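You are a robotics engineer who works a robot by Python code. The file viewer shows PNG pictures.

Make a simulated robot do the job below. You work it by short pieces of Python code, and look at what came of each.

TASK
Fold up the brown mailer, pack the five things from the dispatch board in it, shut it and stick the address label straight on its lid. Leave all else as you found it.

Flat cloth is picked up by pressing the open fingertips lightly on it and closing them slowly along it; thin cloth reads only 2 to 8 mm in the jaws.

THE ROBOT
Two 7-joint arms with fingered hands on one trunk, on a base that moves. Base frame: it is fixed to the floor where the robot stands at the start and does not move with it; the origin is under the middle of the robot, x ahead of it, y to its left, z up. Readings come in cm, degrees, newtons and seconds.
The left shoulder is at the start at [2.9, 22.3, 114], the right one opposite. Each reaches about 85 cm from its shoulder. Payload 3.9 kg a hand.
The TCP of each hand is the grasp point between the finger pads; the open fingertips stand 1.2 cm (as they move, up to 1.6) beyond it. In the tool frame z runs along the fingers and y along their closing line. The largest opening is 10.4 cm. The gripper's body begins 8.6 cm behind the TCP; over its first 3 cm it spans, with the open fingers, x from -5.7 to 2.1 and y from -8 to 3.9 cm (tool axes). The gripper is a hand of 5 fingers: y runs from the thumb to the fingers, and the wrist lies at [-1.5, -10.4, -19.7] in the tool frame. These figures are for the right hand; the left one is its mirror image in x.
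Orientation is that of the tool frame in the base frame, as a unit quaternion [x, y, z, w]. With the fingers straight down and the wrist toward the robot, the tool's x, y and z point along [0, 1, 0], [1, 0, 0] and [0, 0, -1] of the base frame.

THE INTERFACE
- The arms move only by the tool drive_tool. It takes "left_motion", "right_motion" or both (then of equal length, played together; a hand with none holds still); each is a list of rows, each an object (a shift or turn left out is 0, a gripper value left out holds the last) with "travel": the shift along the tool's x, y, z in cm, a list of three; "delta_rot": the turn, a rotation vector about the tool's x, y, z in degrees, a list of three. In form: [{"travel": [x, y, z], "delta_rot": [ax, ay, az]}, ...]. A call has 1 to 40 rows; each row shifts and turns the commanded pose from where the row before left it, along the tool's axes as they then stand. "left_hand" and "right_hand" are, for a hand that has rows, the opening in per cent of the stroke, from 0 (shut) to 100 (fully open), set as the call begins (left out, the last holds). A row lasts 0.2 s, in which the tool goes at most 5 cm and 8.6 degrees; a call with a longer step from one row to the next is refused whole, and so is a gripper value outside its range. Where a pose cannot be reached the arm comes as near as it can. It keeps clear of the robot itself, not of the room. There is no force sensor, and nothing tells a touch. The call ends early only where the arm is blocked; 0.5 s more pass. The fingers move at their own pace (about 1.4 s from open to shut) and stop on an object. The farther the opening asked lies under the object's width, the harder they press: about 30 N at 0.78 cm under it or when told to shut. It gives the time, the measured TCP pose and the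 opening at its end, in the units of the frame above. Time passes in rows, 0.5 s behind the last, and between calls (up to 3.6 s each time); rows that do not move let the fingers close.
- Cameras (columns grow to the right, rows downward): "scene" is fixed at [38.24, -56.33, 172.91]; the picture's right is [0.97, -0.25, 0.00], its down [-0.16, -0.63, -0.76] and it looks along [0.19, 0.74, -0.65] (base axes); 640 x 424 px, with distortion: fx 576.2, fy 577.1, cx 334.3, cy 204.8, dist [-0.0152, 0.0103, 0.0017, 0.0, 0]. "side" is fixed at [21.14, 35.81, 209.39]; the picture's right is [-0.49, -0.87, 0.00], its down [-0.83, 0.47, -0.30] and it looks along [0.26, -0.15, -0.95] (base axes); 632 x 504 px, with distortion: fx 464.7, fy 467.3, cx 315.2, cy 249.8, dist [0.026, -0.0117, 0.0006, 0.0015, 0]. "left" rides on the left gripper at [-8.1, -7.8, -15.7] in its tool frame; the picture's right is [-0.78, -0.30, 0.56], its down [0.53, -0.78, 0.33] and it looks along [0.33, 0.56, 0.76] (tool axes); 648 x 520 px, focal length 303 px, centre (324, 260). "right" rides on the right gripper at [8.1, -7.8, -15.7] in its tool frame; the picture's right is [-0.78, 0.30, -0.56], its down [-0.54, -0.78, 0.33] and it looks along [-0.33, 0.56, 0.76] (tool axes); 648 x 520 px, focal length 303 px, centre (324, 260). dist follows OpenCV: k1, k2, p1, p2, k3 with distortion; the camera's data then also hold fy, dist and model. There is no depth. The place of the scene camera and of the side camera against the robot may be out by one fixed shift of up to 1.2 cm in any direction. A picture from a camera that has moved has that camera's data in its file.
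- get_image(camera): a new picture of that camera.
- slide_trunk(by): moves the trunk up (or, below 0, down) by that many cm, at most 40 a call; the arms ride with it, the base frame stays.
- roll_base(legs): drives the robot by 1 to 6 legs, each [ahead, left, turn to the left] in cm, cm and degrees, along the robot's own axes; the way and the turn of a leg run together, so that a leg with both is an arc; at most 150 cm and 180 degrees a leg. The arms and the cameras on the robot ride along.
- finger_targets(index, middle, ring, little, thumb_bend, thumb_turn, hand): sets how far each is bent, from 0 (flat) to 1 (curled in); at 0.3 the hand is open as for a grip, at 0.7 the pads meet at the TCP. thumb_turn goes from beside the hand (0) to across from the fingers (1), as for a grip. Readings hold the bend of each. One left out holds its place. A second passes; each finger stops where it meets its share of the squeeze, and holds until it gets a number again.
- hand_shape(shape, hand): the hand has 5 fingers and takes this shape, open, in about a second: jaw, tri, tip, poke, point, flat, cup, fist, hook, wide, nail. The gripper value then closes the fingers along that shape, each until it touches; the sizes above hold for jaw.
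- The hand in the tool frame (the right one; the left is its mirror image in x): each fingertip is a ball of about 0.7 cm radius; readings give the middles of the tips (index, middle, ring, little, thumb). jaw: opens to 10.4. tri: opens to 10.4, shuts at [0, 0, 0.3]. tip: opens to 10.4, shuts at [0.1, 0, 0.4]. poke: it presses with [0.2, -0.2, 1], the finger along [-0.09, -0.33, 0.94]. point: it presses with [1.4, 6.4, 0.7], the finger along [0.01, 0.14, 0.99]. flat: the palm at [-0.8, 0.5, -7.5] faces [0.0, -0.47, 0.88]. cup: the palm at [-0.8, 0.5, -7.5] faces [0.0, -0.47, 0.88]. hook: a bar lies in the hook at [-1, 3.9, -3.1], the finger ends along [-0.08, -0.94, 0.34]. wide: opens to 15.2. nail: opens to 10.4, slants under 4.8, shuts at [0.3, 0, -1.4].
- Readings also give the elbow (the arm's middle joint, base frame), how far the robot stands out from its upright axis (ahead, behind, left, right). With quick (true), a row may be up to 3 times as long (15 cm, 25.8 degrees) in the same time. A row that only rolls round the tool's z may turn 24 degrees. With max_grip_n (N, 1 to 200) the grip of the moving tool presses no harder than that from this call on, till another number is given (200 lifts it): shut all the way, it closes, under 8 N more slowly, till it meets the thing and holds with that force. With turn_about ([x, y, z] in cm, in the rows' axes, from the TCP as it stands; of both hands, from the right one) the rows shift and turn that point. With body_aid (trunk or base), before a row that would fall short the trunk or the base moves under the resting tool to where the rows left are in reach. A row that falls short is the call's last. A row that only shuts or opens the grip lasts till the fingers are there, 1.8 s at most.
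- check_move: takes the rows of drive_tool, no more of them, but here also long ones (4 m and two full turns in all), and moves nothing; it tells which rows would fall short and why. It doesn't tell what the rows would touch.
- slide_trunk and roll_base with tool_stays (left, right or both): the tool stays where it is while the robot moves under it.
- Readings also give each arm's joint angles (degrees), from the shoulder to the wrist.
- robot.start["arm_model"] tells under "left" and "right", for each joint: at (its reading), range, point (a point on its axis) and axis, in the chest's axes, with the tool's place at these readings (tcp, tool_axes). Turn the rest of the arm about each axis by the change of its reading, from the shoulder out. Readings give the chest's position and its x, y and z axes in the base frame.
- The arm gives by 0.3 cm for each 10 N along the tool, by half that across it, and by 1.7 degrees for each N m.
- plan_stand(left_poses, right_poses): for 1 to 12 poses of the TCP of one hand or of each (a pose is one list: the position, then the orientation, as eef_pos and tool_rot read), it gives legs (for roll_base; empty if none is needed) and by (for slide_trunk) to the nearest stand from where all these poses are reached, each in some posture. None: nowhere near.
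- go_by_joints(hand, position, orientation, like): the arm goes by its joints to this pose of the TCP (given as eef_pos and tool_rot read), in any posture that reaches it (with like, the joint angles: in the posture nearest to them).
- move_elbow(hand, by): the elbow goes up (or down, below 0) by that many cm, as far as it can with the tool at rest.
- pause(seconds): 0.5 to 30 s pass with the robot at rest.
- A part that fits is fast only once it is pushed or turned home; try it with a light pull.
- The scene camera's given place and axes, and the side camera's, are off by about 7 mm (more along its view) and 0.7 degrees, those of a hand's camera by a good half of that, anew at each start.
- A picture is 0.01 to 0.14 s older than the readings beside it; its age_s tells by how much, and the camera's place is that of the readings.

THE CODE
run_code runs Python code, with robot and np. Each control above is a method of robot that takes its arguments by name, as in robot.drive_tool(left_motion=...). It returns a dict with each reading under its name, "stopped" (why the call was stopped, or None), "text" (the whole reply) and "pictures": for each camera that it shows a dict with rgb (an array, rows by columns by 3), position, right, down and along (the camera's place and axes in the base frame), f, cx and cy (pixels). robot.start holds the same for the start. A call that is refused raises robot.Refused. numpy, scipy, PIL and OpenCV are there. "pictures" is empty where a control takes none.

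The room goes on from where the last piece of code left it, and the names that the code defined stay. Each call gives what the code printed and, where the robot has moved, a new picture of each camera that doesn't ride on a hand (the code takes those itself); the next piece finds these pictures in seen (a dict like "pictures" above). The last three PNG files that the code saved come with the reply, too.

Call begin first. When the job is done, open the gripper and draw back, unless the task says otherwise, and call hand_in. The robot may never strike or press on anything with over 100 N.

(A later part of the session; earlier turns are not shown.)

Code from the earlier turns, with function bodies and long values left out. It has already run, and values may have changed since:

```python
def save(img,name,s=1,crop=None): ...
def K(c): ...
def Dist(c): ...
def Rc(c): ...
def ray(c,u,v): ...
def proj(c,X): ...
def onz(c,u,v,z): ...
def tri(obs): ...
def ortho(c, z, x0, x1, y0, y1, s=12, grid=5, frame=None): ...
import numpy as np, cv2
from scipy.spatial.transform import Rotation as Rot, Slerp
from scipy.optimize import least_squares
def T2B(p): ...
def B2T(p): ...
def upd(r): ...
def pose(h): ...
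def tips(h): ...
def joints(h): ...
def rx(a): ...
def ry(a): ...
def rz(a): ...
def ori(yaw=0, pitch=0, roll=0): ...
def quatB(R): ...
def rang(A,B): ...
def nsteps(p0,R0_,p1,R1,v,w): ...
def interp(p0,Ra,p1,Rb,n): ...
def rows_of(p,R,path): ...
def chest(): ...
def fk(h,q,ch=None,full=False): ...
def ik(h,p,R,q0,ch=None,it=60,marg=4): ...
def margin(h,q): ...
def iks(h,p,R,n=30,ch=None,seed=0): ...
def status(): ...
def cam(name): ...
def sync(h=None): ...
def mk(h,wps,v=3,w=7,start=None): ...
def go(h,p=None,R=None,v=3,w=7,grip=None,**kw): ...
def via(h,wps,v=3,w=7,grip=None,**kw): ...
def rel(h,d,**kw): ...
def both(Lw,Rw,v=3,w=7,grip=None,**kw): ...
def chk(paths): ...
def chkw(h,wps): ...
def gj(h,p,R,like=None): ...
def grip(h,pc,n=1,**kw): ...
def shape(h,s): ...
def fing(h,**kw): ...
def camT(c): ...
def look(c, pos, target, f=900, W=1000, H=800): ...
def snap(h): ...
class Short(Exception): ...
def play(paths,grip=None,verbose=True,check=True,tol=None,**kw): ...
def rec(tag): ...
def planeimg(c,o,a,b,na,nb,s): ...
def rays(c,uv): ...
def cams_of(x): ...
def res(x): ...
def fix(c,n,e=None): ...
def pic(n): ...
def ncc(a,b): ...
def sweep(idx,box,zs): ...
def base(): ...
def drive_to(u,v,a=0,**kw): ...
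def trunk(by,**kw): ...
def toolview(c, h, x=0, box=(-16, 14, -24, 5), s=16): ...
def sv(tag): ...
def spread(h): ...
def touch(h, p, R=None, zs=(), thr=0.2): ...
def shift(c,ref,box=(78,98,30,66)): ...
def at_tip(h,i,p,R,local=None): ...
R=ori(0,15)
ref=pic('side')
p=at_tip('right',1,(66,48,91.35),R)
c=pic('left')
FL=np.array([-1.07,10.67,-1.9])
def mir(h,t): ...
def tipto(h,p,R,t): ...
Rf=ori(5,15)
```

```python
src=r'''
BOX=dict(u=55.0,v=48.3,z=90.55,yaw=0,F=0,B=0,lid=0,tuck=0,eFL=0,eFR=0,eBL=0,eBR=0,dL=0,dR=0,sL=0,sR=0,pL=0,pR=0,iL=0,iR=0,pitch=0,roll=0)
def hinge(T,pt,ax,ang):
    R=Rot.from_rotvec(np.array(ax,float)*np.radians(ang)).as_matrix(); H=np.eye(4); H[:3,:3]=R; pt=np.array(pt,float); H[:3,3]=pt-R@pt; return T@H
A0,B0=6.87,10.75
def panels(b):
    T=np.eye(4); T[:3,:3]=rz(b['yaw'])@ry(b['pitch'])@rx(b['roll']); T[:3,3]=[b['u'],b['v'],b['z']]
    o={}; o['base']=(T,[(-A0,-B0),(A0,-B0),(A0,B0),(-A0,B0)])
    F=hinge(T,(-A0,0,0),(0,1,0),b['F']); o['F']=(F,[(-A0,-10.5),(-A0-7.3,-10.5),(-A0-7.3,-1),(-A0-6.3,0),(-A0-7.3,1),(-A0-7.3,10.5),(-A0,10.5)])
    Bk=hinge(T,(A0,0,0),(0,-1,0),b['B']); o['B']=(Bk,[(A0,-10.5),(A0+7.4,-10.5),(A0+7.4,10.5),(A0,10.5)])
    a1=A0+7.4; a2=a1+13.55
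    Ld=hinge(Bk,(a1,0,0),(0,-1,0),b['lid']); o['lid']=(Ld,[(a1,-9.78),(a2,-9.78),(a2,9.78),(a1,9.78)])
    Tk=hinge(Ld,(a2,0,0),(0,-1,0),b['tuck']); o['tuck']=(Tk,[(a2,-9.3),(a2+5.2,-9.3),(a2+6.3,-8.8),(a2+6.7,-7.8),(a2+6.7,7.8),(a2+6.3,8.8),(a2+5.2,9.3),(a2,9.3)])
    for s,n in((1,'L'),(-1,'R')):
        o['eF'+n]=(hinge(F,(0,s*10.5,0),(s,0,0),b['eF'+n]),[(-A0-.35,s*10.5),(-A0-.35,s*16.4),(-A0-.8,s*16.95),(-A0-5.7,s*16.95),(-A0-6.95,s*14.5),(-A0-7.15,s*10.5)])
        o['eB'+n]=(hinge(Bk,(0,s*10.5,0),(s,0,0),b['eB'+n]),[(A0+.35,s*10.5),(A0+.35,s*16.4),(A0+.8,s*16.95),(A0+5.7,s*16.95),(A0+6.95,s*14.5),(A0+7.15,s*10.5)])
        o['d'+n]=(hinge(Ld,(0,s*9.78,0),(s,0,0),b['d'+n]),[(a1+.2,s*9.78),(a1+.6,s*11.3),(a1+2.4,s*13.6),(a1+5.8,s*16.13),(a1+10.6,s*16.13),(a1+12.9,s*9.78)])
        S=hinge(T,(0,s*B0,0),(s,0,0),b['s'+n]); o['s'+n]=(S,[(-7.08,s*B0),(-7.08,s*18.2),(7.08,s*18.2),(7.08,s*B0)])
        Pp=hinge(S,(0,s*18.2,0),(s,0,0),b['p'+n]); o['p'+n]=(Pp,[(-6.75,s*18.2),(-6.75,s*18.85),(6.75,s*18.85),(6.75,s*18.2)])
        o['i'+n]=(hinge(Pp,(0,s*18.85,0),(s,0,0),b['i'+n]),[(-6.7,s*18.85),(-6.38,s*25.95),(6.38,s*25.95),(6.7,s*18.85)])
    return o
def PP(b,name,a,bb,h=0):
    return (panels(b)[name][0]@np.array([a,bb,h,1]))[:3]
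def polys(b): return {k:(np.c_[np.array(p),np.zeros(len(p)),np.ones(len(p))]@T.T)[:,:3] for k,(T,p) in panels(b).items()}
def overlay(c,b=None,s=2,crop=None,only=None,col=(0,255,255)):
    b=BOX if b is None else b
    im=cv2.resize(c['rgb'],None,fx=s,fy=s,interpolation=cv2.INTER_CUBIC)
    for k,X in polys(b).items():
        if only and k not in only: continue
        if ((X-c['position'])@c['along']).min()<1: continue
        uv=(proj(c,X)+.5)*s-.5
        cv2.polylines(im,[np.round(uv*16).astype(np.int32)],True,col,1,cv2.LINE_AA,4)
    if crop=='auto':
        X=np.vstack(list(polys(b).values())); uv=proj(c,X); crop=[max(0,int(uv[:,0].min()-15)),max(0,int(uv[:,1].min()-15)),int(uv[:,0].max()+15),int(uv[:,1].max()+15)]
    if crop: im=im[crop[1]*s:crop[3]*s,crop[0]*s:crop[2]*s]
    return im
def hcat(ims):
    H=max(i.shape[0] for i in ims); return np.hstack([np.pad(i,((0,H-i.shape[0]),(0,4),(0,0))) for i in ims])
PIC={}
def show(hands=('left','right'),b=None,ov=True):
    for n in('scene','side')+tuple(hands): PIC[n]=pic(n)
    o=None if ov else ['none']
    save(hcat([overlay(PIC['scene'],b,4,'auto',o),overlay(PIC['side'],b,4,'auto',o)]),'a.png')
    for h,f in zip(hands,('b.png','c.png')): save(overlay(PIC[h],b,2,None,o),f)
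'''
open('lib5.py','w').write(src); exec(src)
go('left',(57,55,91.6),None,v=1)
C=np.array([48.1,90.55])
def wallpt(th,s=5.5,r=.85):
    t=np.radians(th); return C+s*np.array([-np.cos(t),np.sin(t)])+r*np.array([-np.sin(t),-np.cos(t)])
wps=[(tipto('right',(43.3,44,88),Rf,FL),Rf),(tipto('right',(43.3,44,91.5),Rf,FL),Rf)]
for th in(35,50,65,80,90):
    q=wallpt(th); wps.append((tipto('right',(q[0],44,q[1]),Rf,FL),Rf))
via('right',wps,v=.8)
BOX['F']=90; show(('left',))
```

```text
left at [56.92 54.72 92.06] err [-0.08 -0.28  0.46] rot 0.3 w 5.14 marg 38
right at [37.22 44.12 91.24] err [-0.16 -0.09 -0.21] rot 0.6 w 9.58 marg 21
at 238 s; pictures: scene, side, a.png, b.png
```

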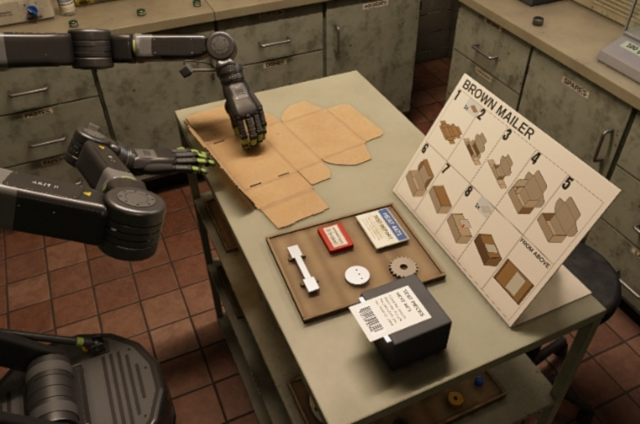

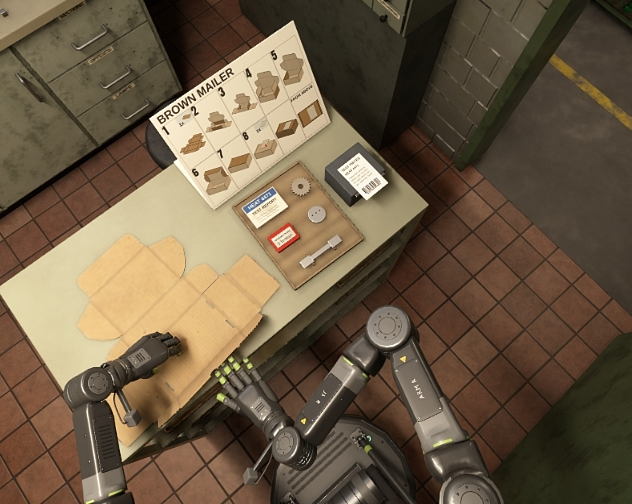

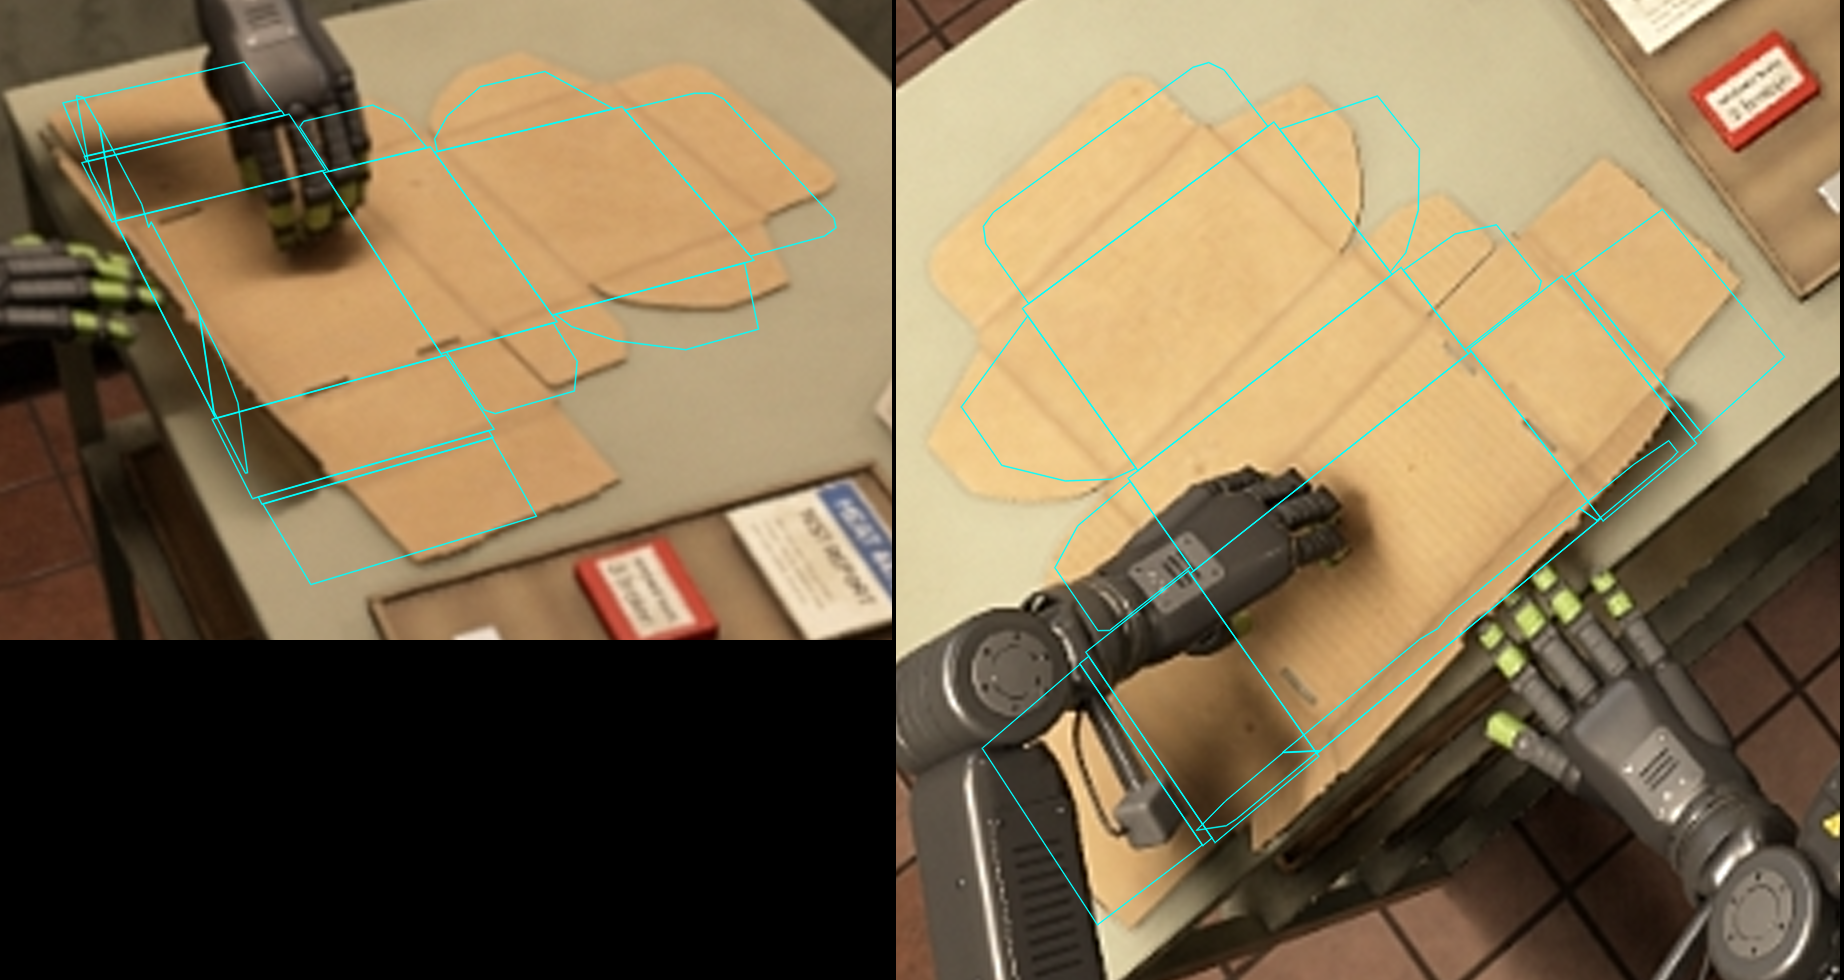

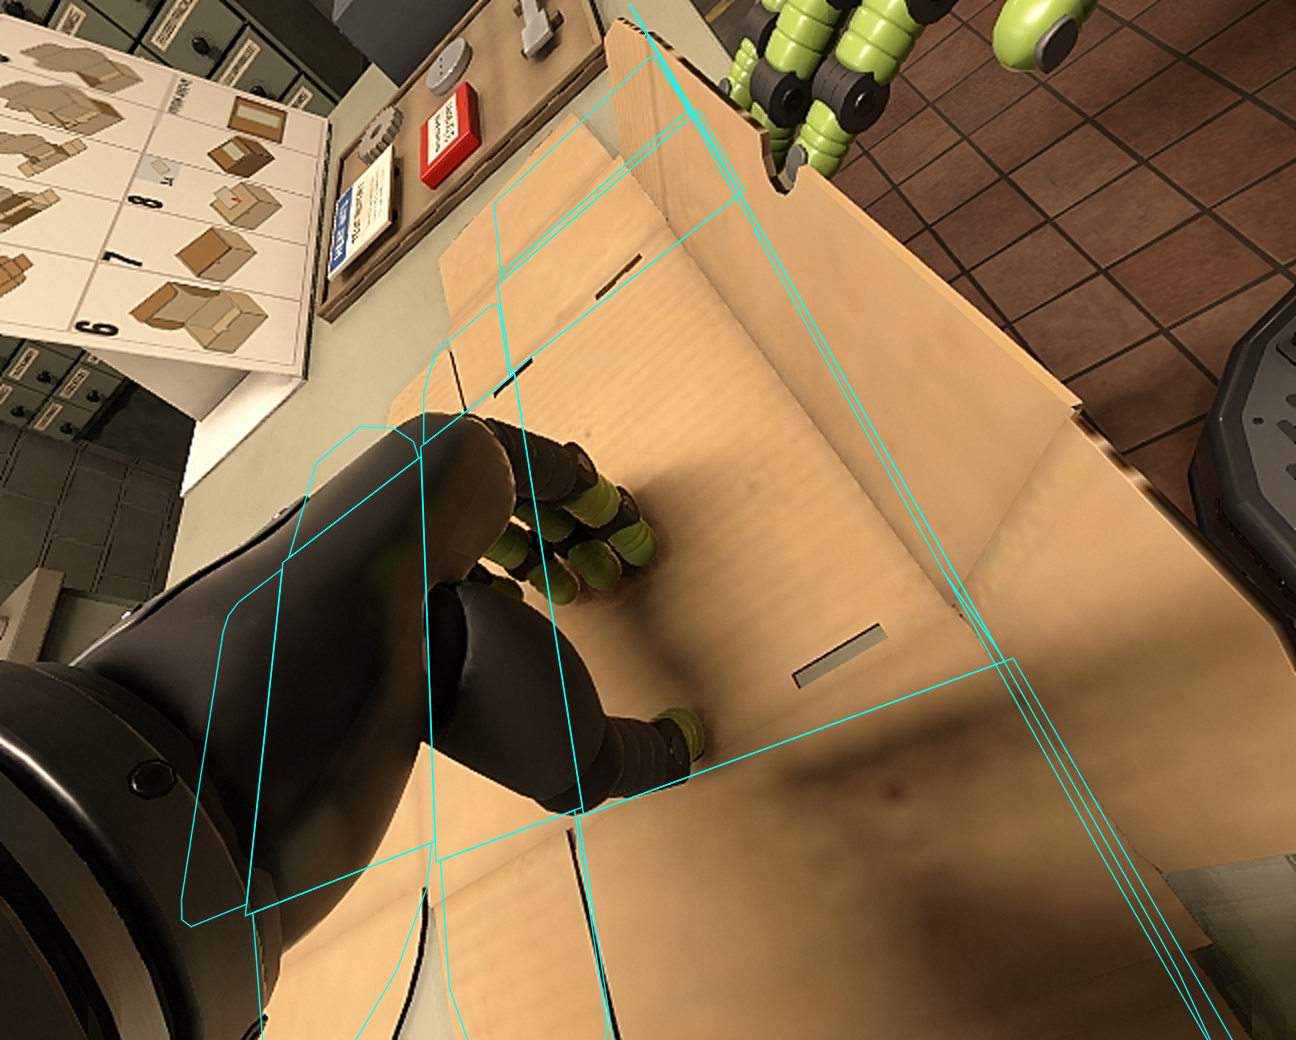

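```python
src=r'''
def cardmask(c):
    im=cv2.GaussianBlur(c['rgb'],(0,0),0.6).astype(np.float32); r,g,b=im[...,0]+1,im[...,1]+1,im[...,2]+1
    rg=r/g; gb=g/b
    card=np.clip((rg-1.10)/0.10,0,1)*np.clip((1.52-rg)/0.08,0,1)*np.clip((gb-1.25)/0.1,0,1)*np.clip((r-75)/25,0,1)
    table=(rg<1.12)&(rg>0.93)&(gb>1.1)&(gb<1.5)&(r>95)
    floor=(rg>1.5)&(r>50)
    w=((card>0.15)|table|floor).astype(np.float32)
    return card,w
def render(c,b,roi,ss=3):
    x0,y0,x1,y1=roi; m=np.zeros(((y1-y0)*ss,(x1-x0)*ss),np.uint8)
    for k,X in b.items():
        if ((X-c['position'])@c['along']).min()<1: continue
        uv=(proj(c,X)-[x0,y0]+.5)*ss-.5
        cv2.fillPoly(m,[np.round(uv*16).astype(np.int32)],255,cv2.LINE_8,4)
    return cv2.resize(m,(x1-x0,y1-y0),interpolation=cv2.INTER_AREA).astype(np.float32)/255
def fit(keys,cams=('scene','side'),b=None,scale=1,it=6,quiet=False):
    b=BOX if b is None else b; data=[]
    for n in cams:
        c=PIC[n] if isinstance(n,str) else n; card,w=cardmask(c)
        X=np.vstack(list(polys(b).values())); X=X[(X-c['position'])@c['along']>1]; uv=proj(c,X); H,W=card.shape
        roi=(int(np.clip(uv[:,0].min()-30,0,W-2)),int(np.clip(uv[:,1].min()-30,0,H-2)),int(np.clip(uv[:,0].max()+30,2,W)),int(np.clip(uv[:,1].max()+30,2,H)))
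        data.append((c,roi,card[roi[1]:roi[3],roi[0]:roi[2]],w[roi[1]:roi[3],roi[0]:roi[2]],1 if c['name'] in('scene','side') else .25))
    def cost(b):
        pl=polys(b); return sum(k*(np.abs(render(c,pl,roi)-card)*w).sum() for c,roi,card,w,k in data)
    step={k:scale*(1.0 if k in'uvz' else 3 if k in('yaw','pitch','roll') else 8) for k in keys}
    best=cost(b)
    for i in range(it):
        for rep in range(8):
            imp=False
            for k in keys:
                for s in(1,-1):
                    t=dict(b); t[k]+=s*step[k]; e=cost(t)
                    if e<best-1e-3: best=e; b[k]=t[k]; imp=True; break
            if not imp: break
        for k in keys: step[k]/=2
    if not quiet: print('fit',{k:round(float(b[k]),2) for k in keys},round(float(best)))
    return b
def fitpts(keys,obs,b=None):
    # obs: (camera name, panel, a, b, u, v) in the camera's own pixels
    b=BOX if b is None else b
    def f(x):
        t=dict(b); t.update(zip(keys,x)); return np.concatenate([proj(PIC[n],PP(t,pn,a,bb))[0]-[u,v] for n,pn,a,bb,u,v in obs])
    s=least_squares(f,[b[k] for k in keys]); b.update(zip(keys,map(float,s.x))); print('fit',{k:round(b[k],2) for k in keys},np.abs(s.fun).max().round(1))
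def draw(hands=('left','right'),b=None,ov=True):
    o=None if ov else ['none']
    save(hcat([overlay(PIC['scene'],b,4,'auto',o),overlay(PIC['side'],b,4,'auto',o)]),'a.png')
    for h,f in zip(hands,('b.png','c.png')): save(overlay(PIC[h],b,2,None,o),f)
def shots(hands=('left','right')):
    for n in('scene','side')+tuple(hands): PIC[n]=pic(n)
'''
open('lib6.py','w').write(src); exec(src)
BOX.update(yaw=10,F=70); fit(['u','v','yaw','F'],('scene','side','left'))
rel('right',(-7,0,-1),v=1); upd(robot.pause(seconds=2))
shots(); BOX['F']=45; fit(['u','v','yaw','F'],('scene','side','left')); draw()
```

```text
fit {'u': 56.81, 'v': 47.8, 'yaw': 7.94, 'F': 59.75} 21061
right at [30.46 44.33 90.2 ] err [ 0.09  0.12 -0.25] rot 0.2 w 9.58 marg 12
fit {'u': 56.88, 'v': 47.96, 'yaw': 7.94, 'F': 31.5} 19730
at 243 s; pictures: scene, side, a.png, b.png, c.png
```

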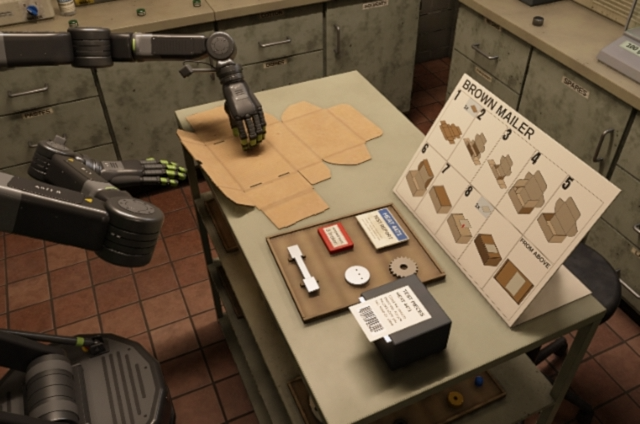

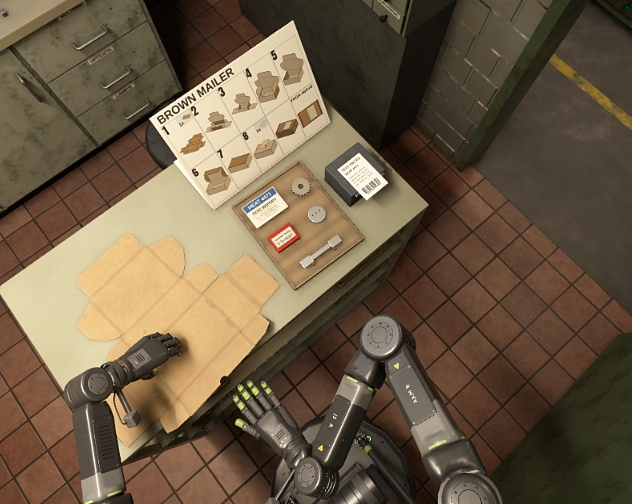

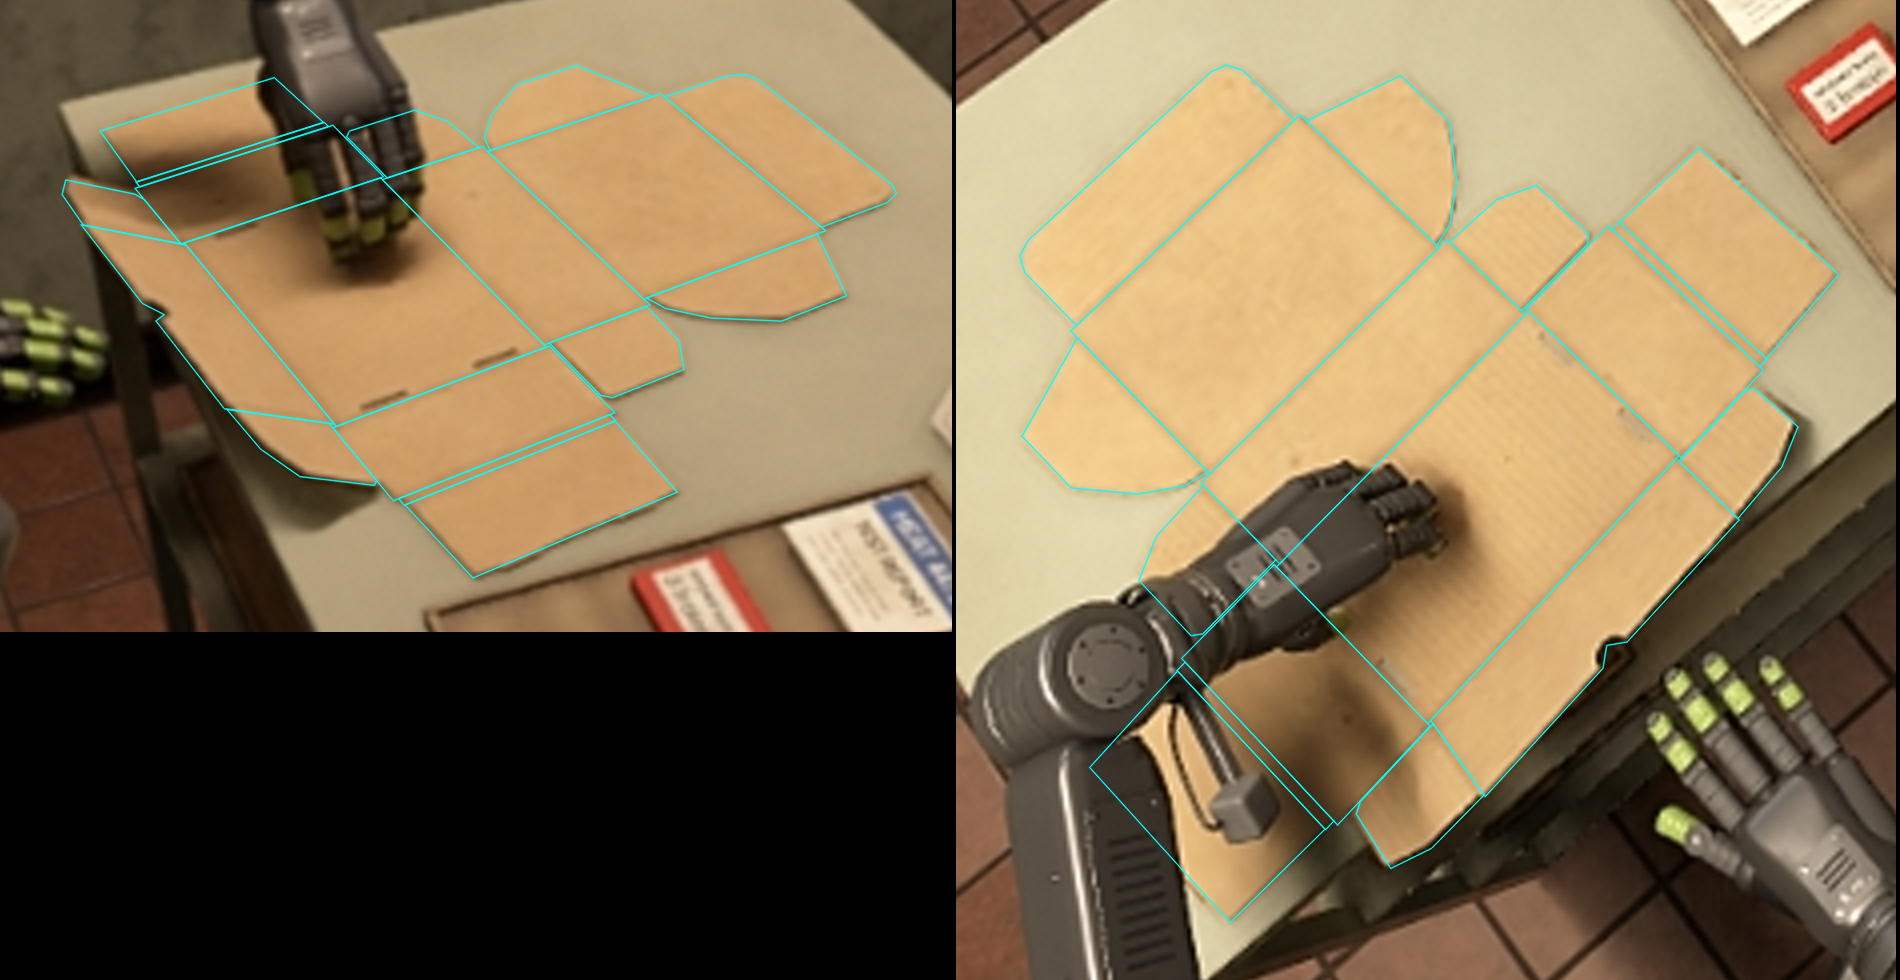

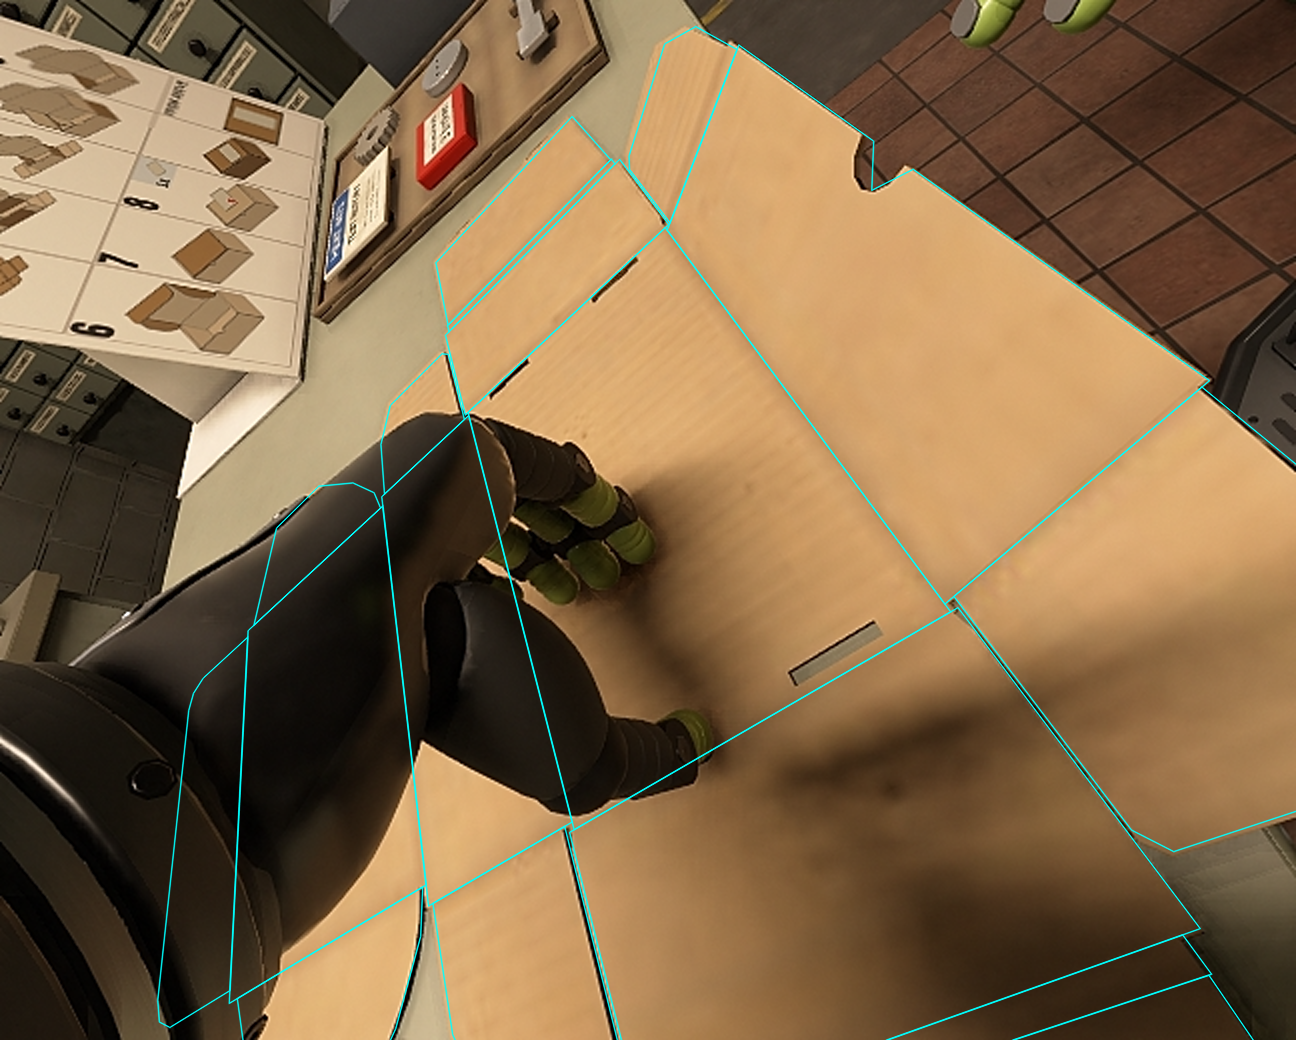

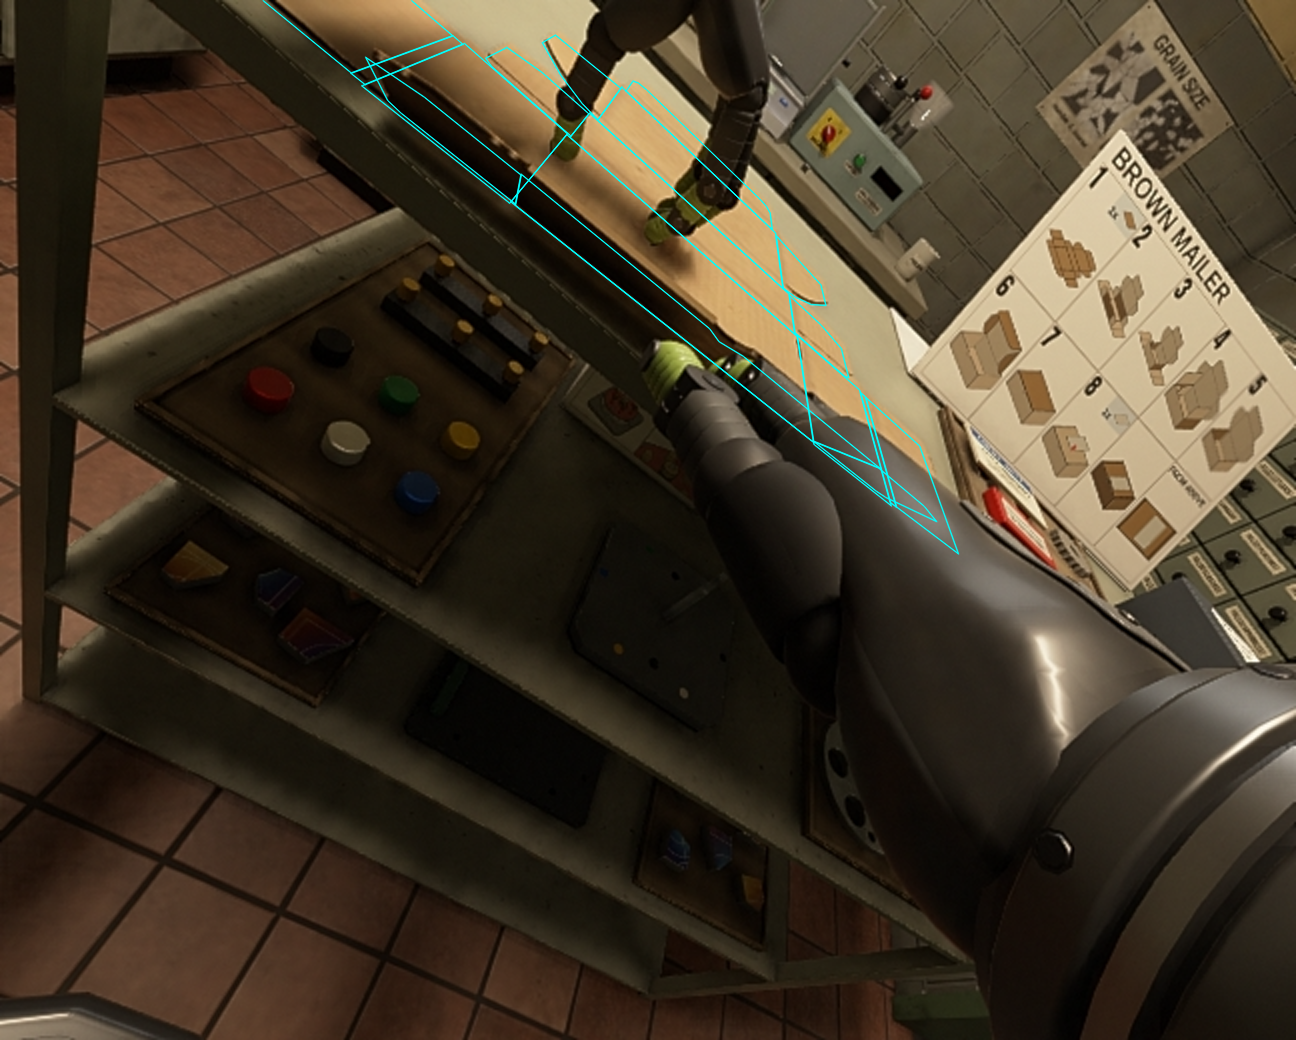

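```python
src=r'''
def bx(a,b,z=0): return np.array([BOX['u'],BOX['v'],90.55])+rz(BOX['yaw'])@np.array([a,b,z])
def bo(yaw=0,pitch=0,roll=0): return ori(BOX['yaw']+yaw,pitch,roll)
def inbox(p): return (np.array(p)-np.array([BOX['u'],BOX['v'],90.55]))@rz(BOX['yaw'])
def arcpt(th,s=5.5,r=.85):
    t=np.radians(th); return s*np.cos(t)+r*np.sin(t), s*np.sin(t)-r*np.cos(t)   # (outward from the crease, up)
'''
open('lib7.py','w').write(src); exec(src)
rel('left',(0,0,3),v=1)
go('left',bx(2,0.3,4),bo(-90),grip=100,v=1.5); grip('left',100,3)
go('left',bx(2,0.3,0.7),None,v=.6)
Rf=bo(0,12)
def Fp(th,s=5.6,b=0): o,z=arcpt(th,s); return (tipto('right',bx(-A0-o,b,z),Rf,FL),Rf)
via('right',[(tipto('right',bx(-16,0,1.5),Rf,FL),Rf),(tipto('right',bx(-12.5,0,1.7),Rf,FL),Rf)],v=1.5)
via('right',[Fp(t) for t in(40,55,70,85)],v=.8)
shots(('left',)); BOX['F']=85; fit(['u','v','yaw','F'],('scene','side','left')); draw(('left',))
```

```text
left at [56.92 54.81 94.52] err [-0.08 -0.19 -0.08] rot 0.2 w 5.23 marg 40
left at [58.62 48.55 94.46] err [-0.19  0.02 -0.09] rot 0.4 w 9.66 marg 29
left at [58.61 48.56 94.45] err [-0.2   0.03 -0.1 ] rot 0.2 w 9.66 marg 29
left at [58.76 48.27 91.8 ] err [-0.05 -0.26  0.55] rot 1.0 w 9.55 marg 23
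right at [34.41 45.97 88.03] err [ 0.01  0.07 -0.14] rot 0.3 w 9.58 marg 22
right at [38.61 46.55 91.68] err [-0.04  0.06 -0.3 ] rot 0.4 w 9.58 marg 26
fit {'u': 56.66, 'v': 46.96, 'yaw': 8.88, 'F': 82.25} 25132
at 252 s; pictures: scene, side, a.png, b.png
```

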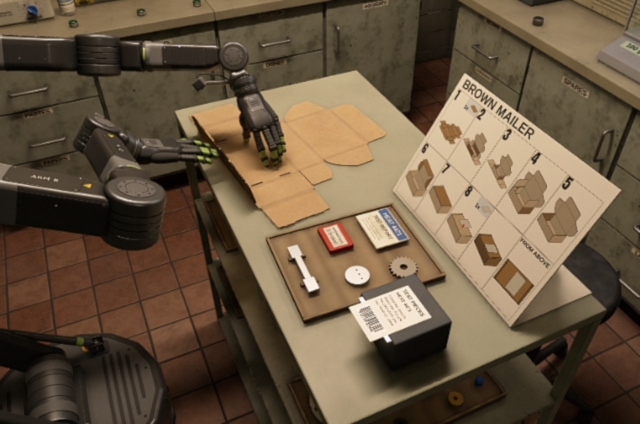

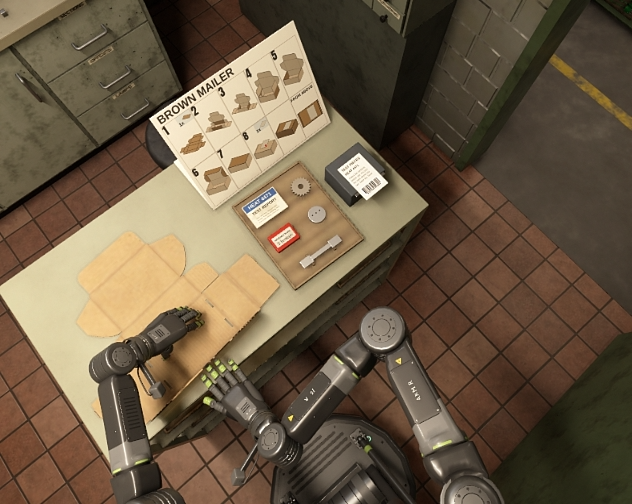

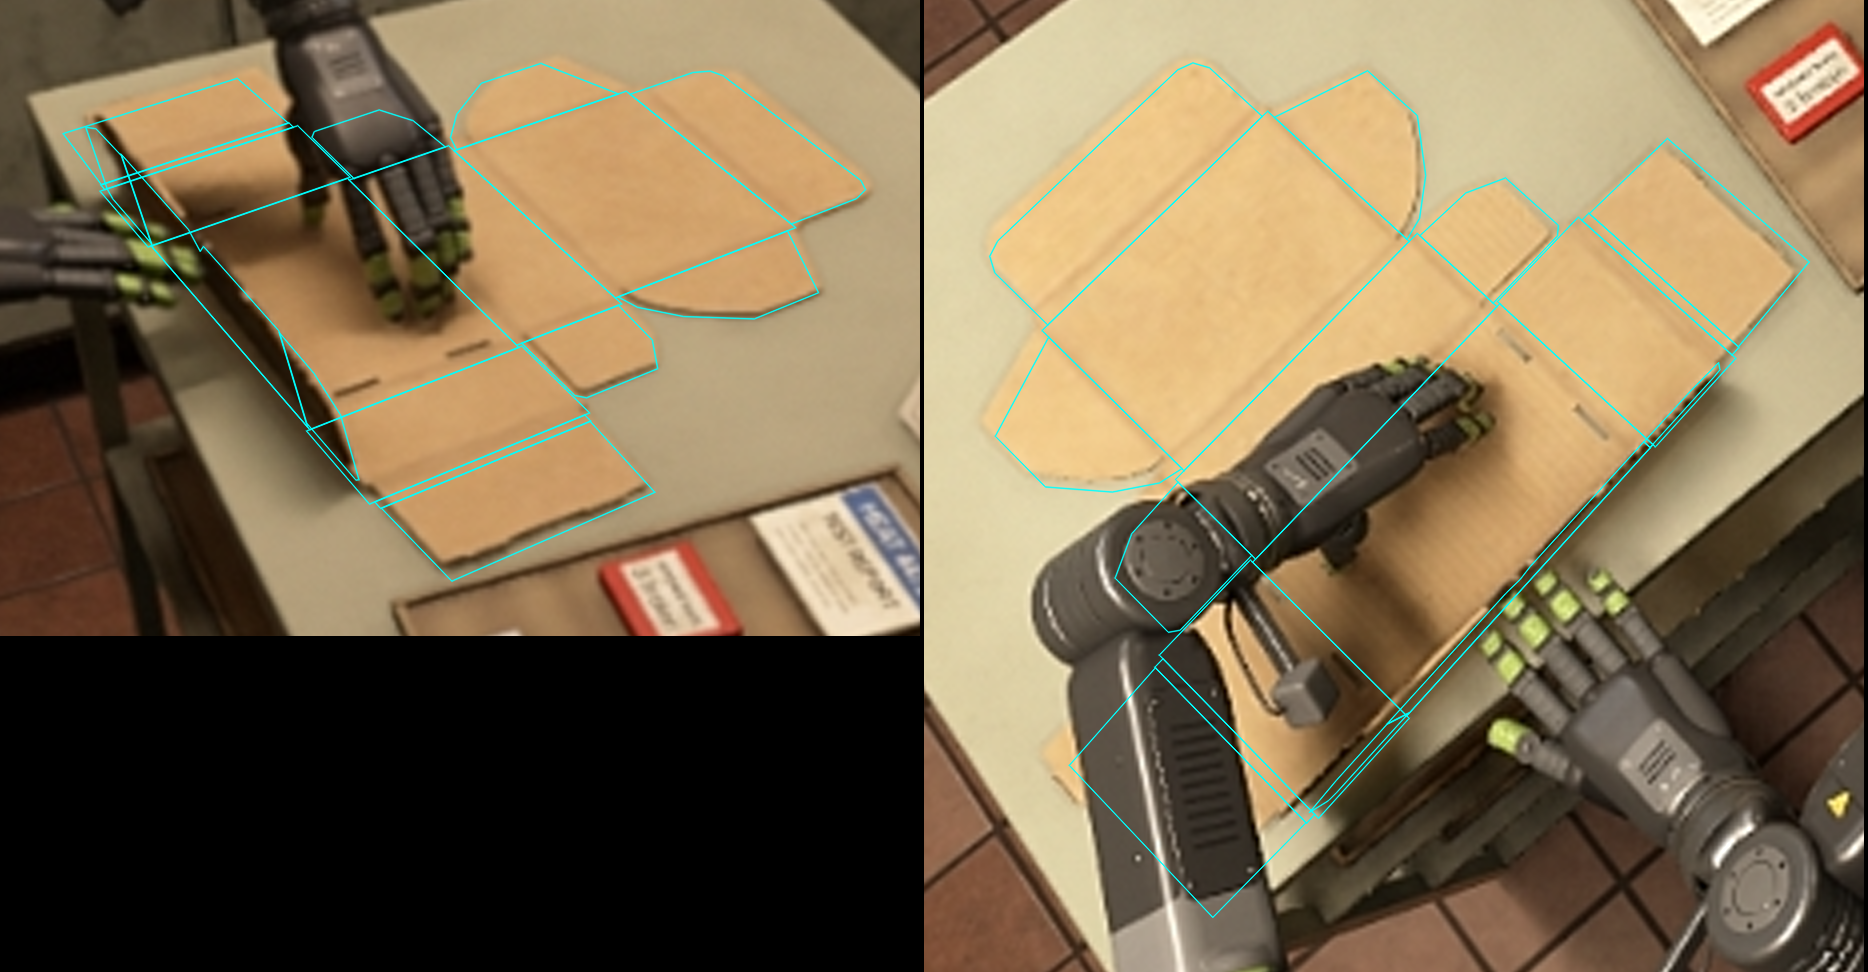

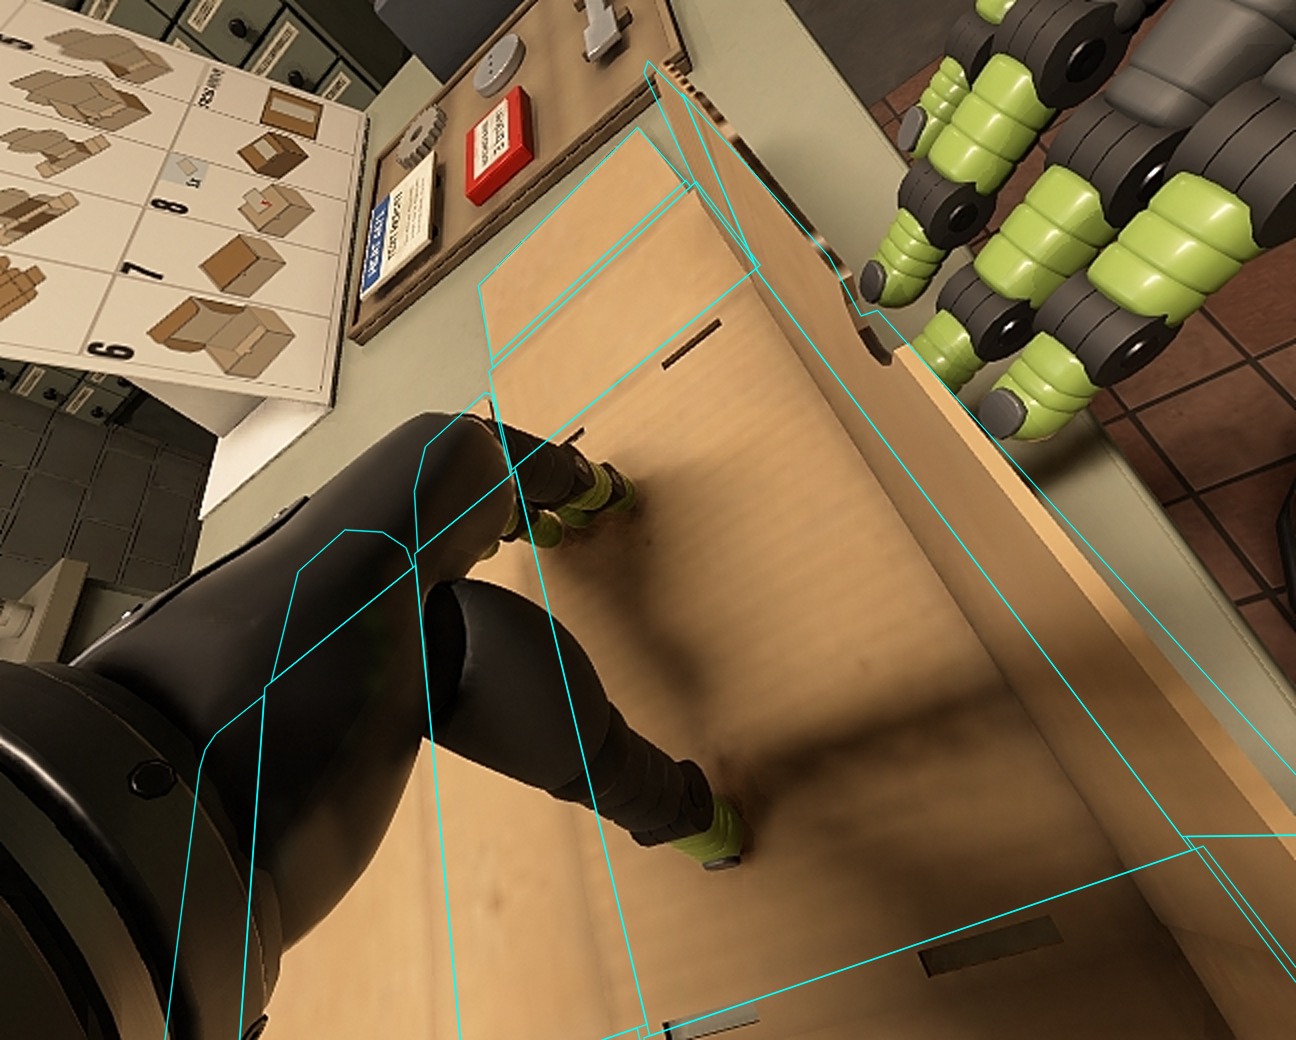

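```python
BOX.update(u=57.4,v=47.9,yaw=7,F=75); fit(['u','v','yaw','F'])
via('right',[Fp(t) for t in(90,100,110,118)],v=.8)
shots(('left',)); BOX['F']=110; fit(['u','v','yaw','F']); draw(('left',))
```

```text
fit {'u': 57.37, 'v': 47.65, 'yaw': 7.0, 'F': 63.0} 15149
right at [42.51 46.7  92.01] err [ 0.18 -0.02  0.19] rot 1.1 w 9.58 marg 33
fit {'u': 57.37, 'v': 47.65, 'yaw': 6.81, 'F': 110.0} 15738
at 254 s; pictures: scene, side, a.png, b.png
```

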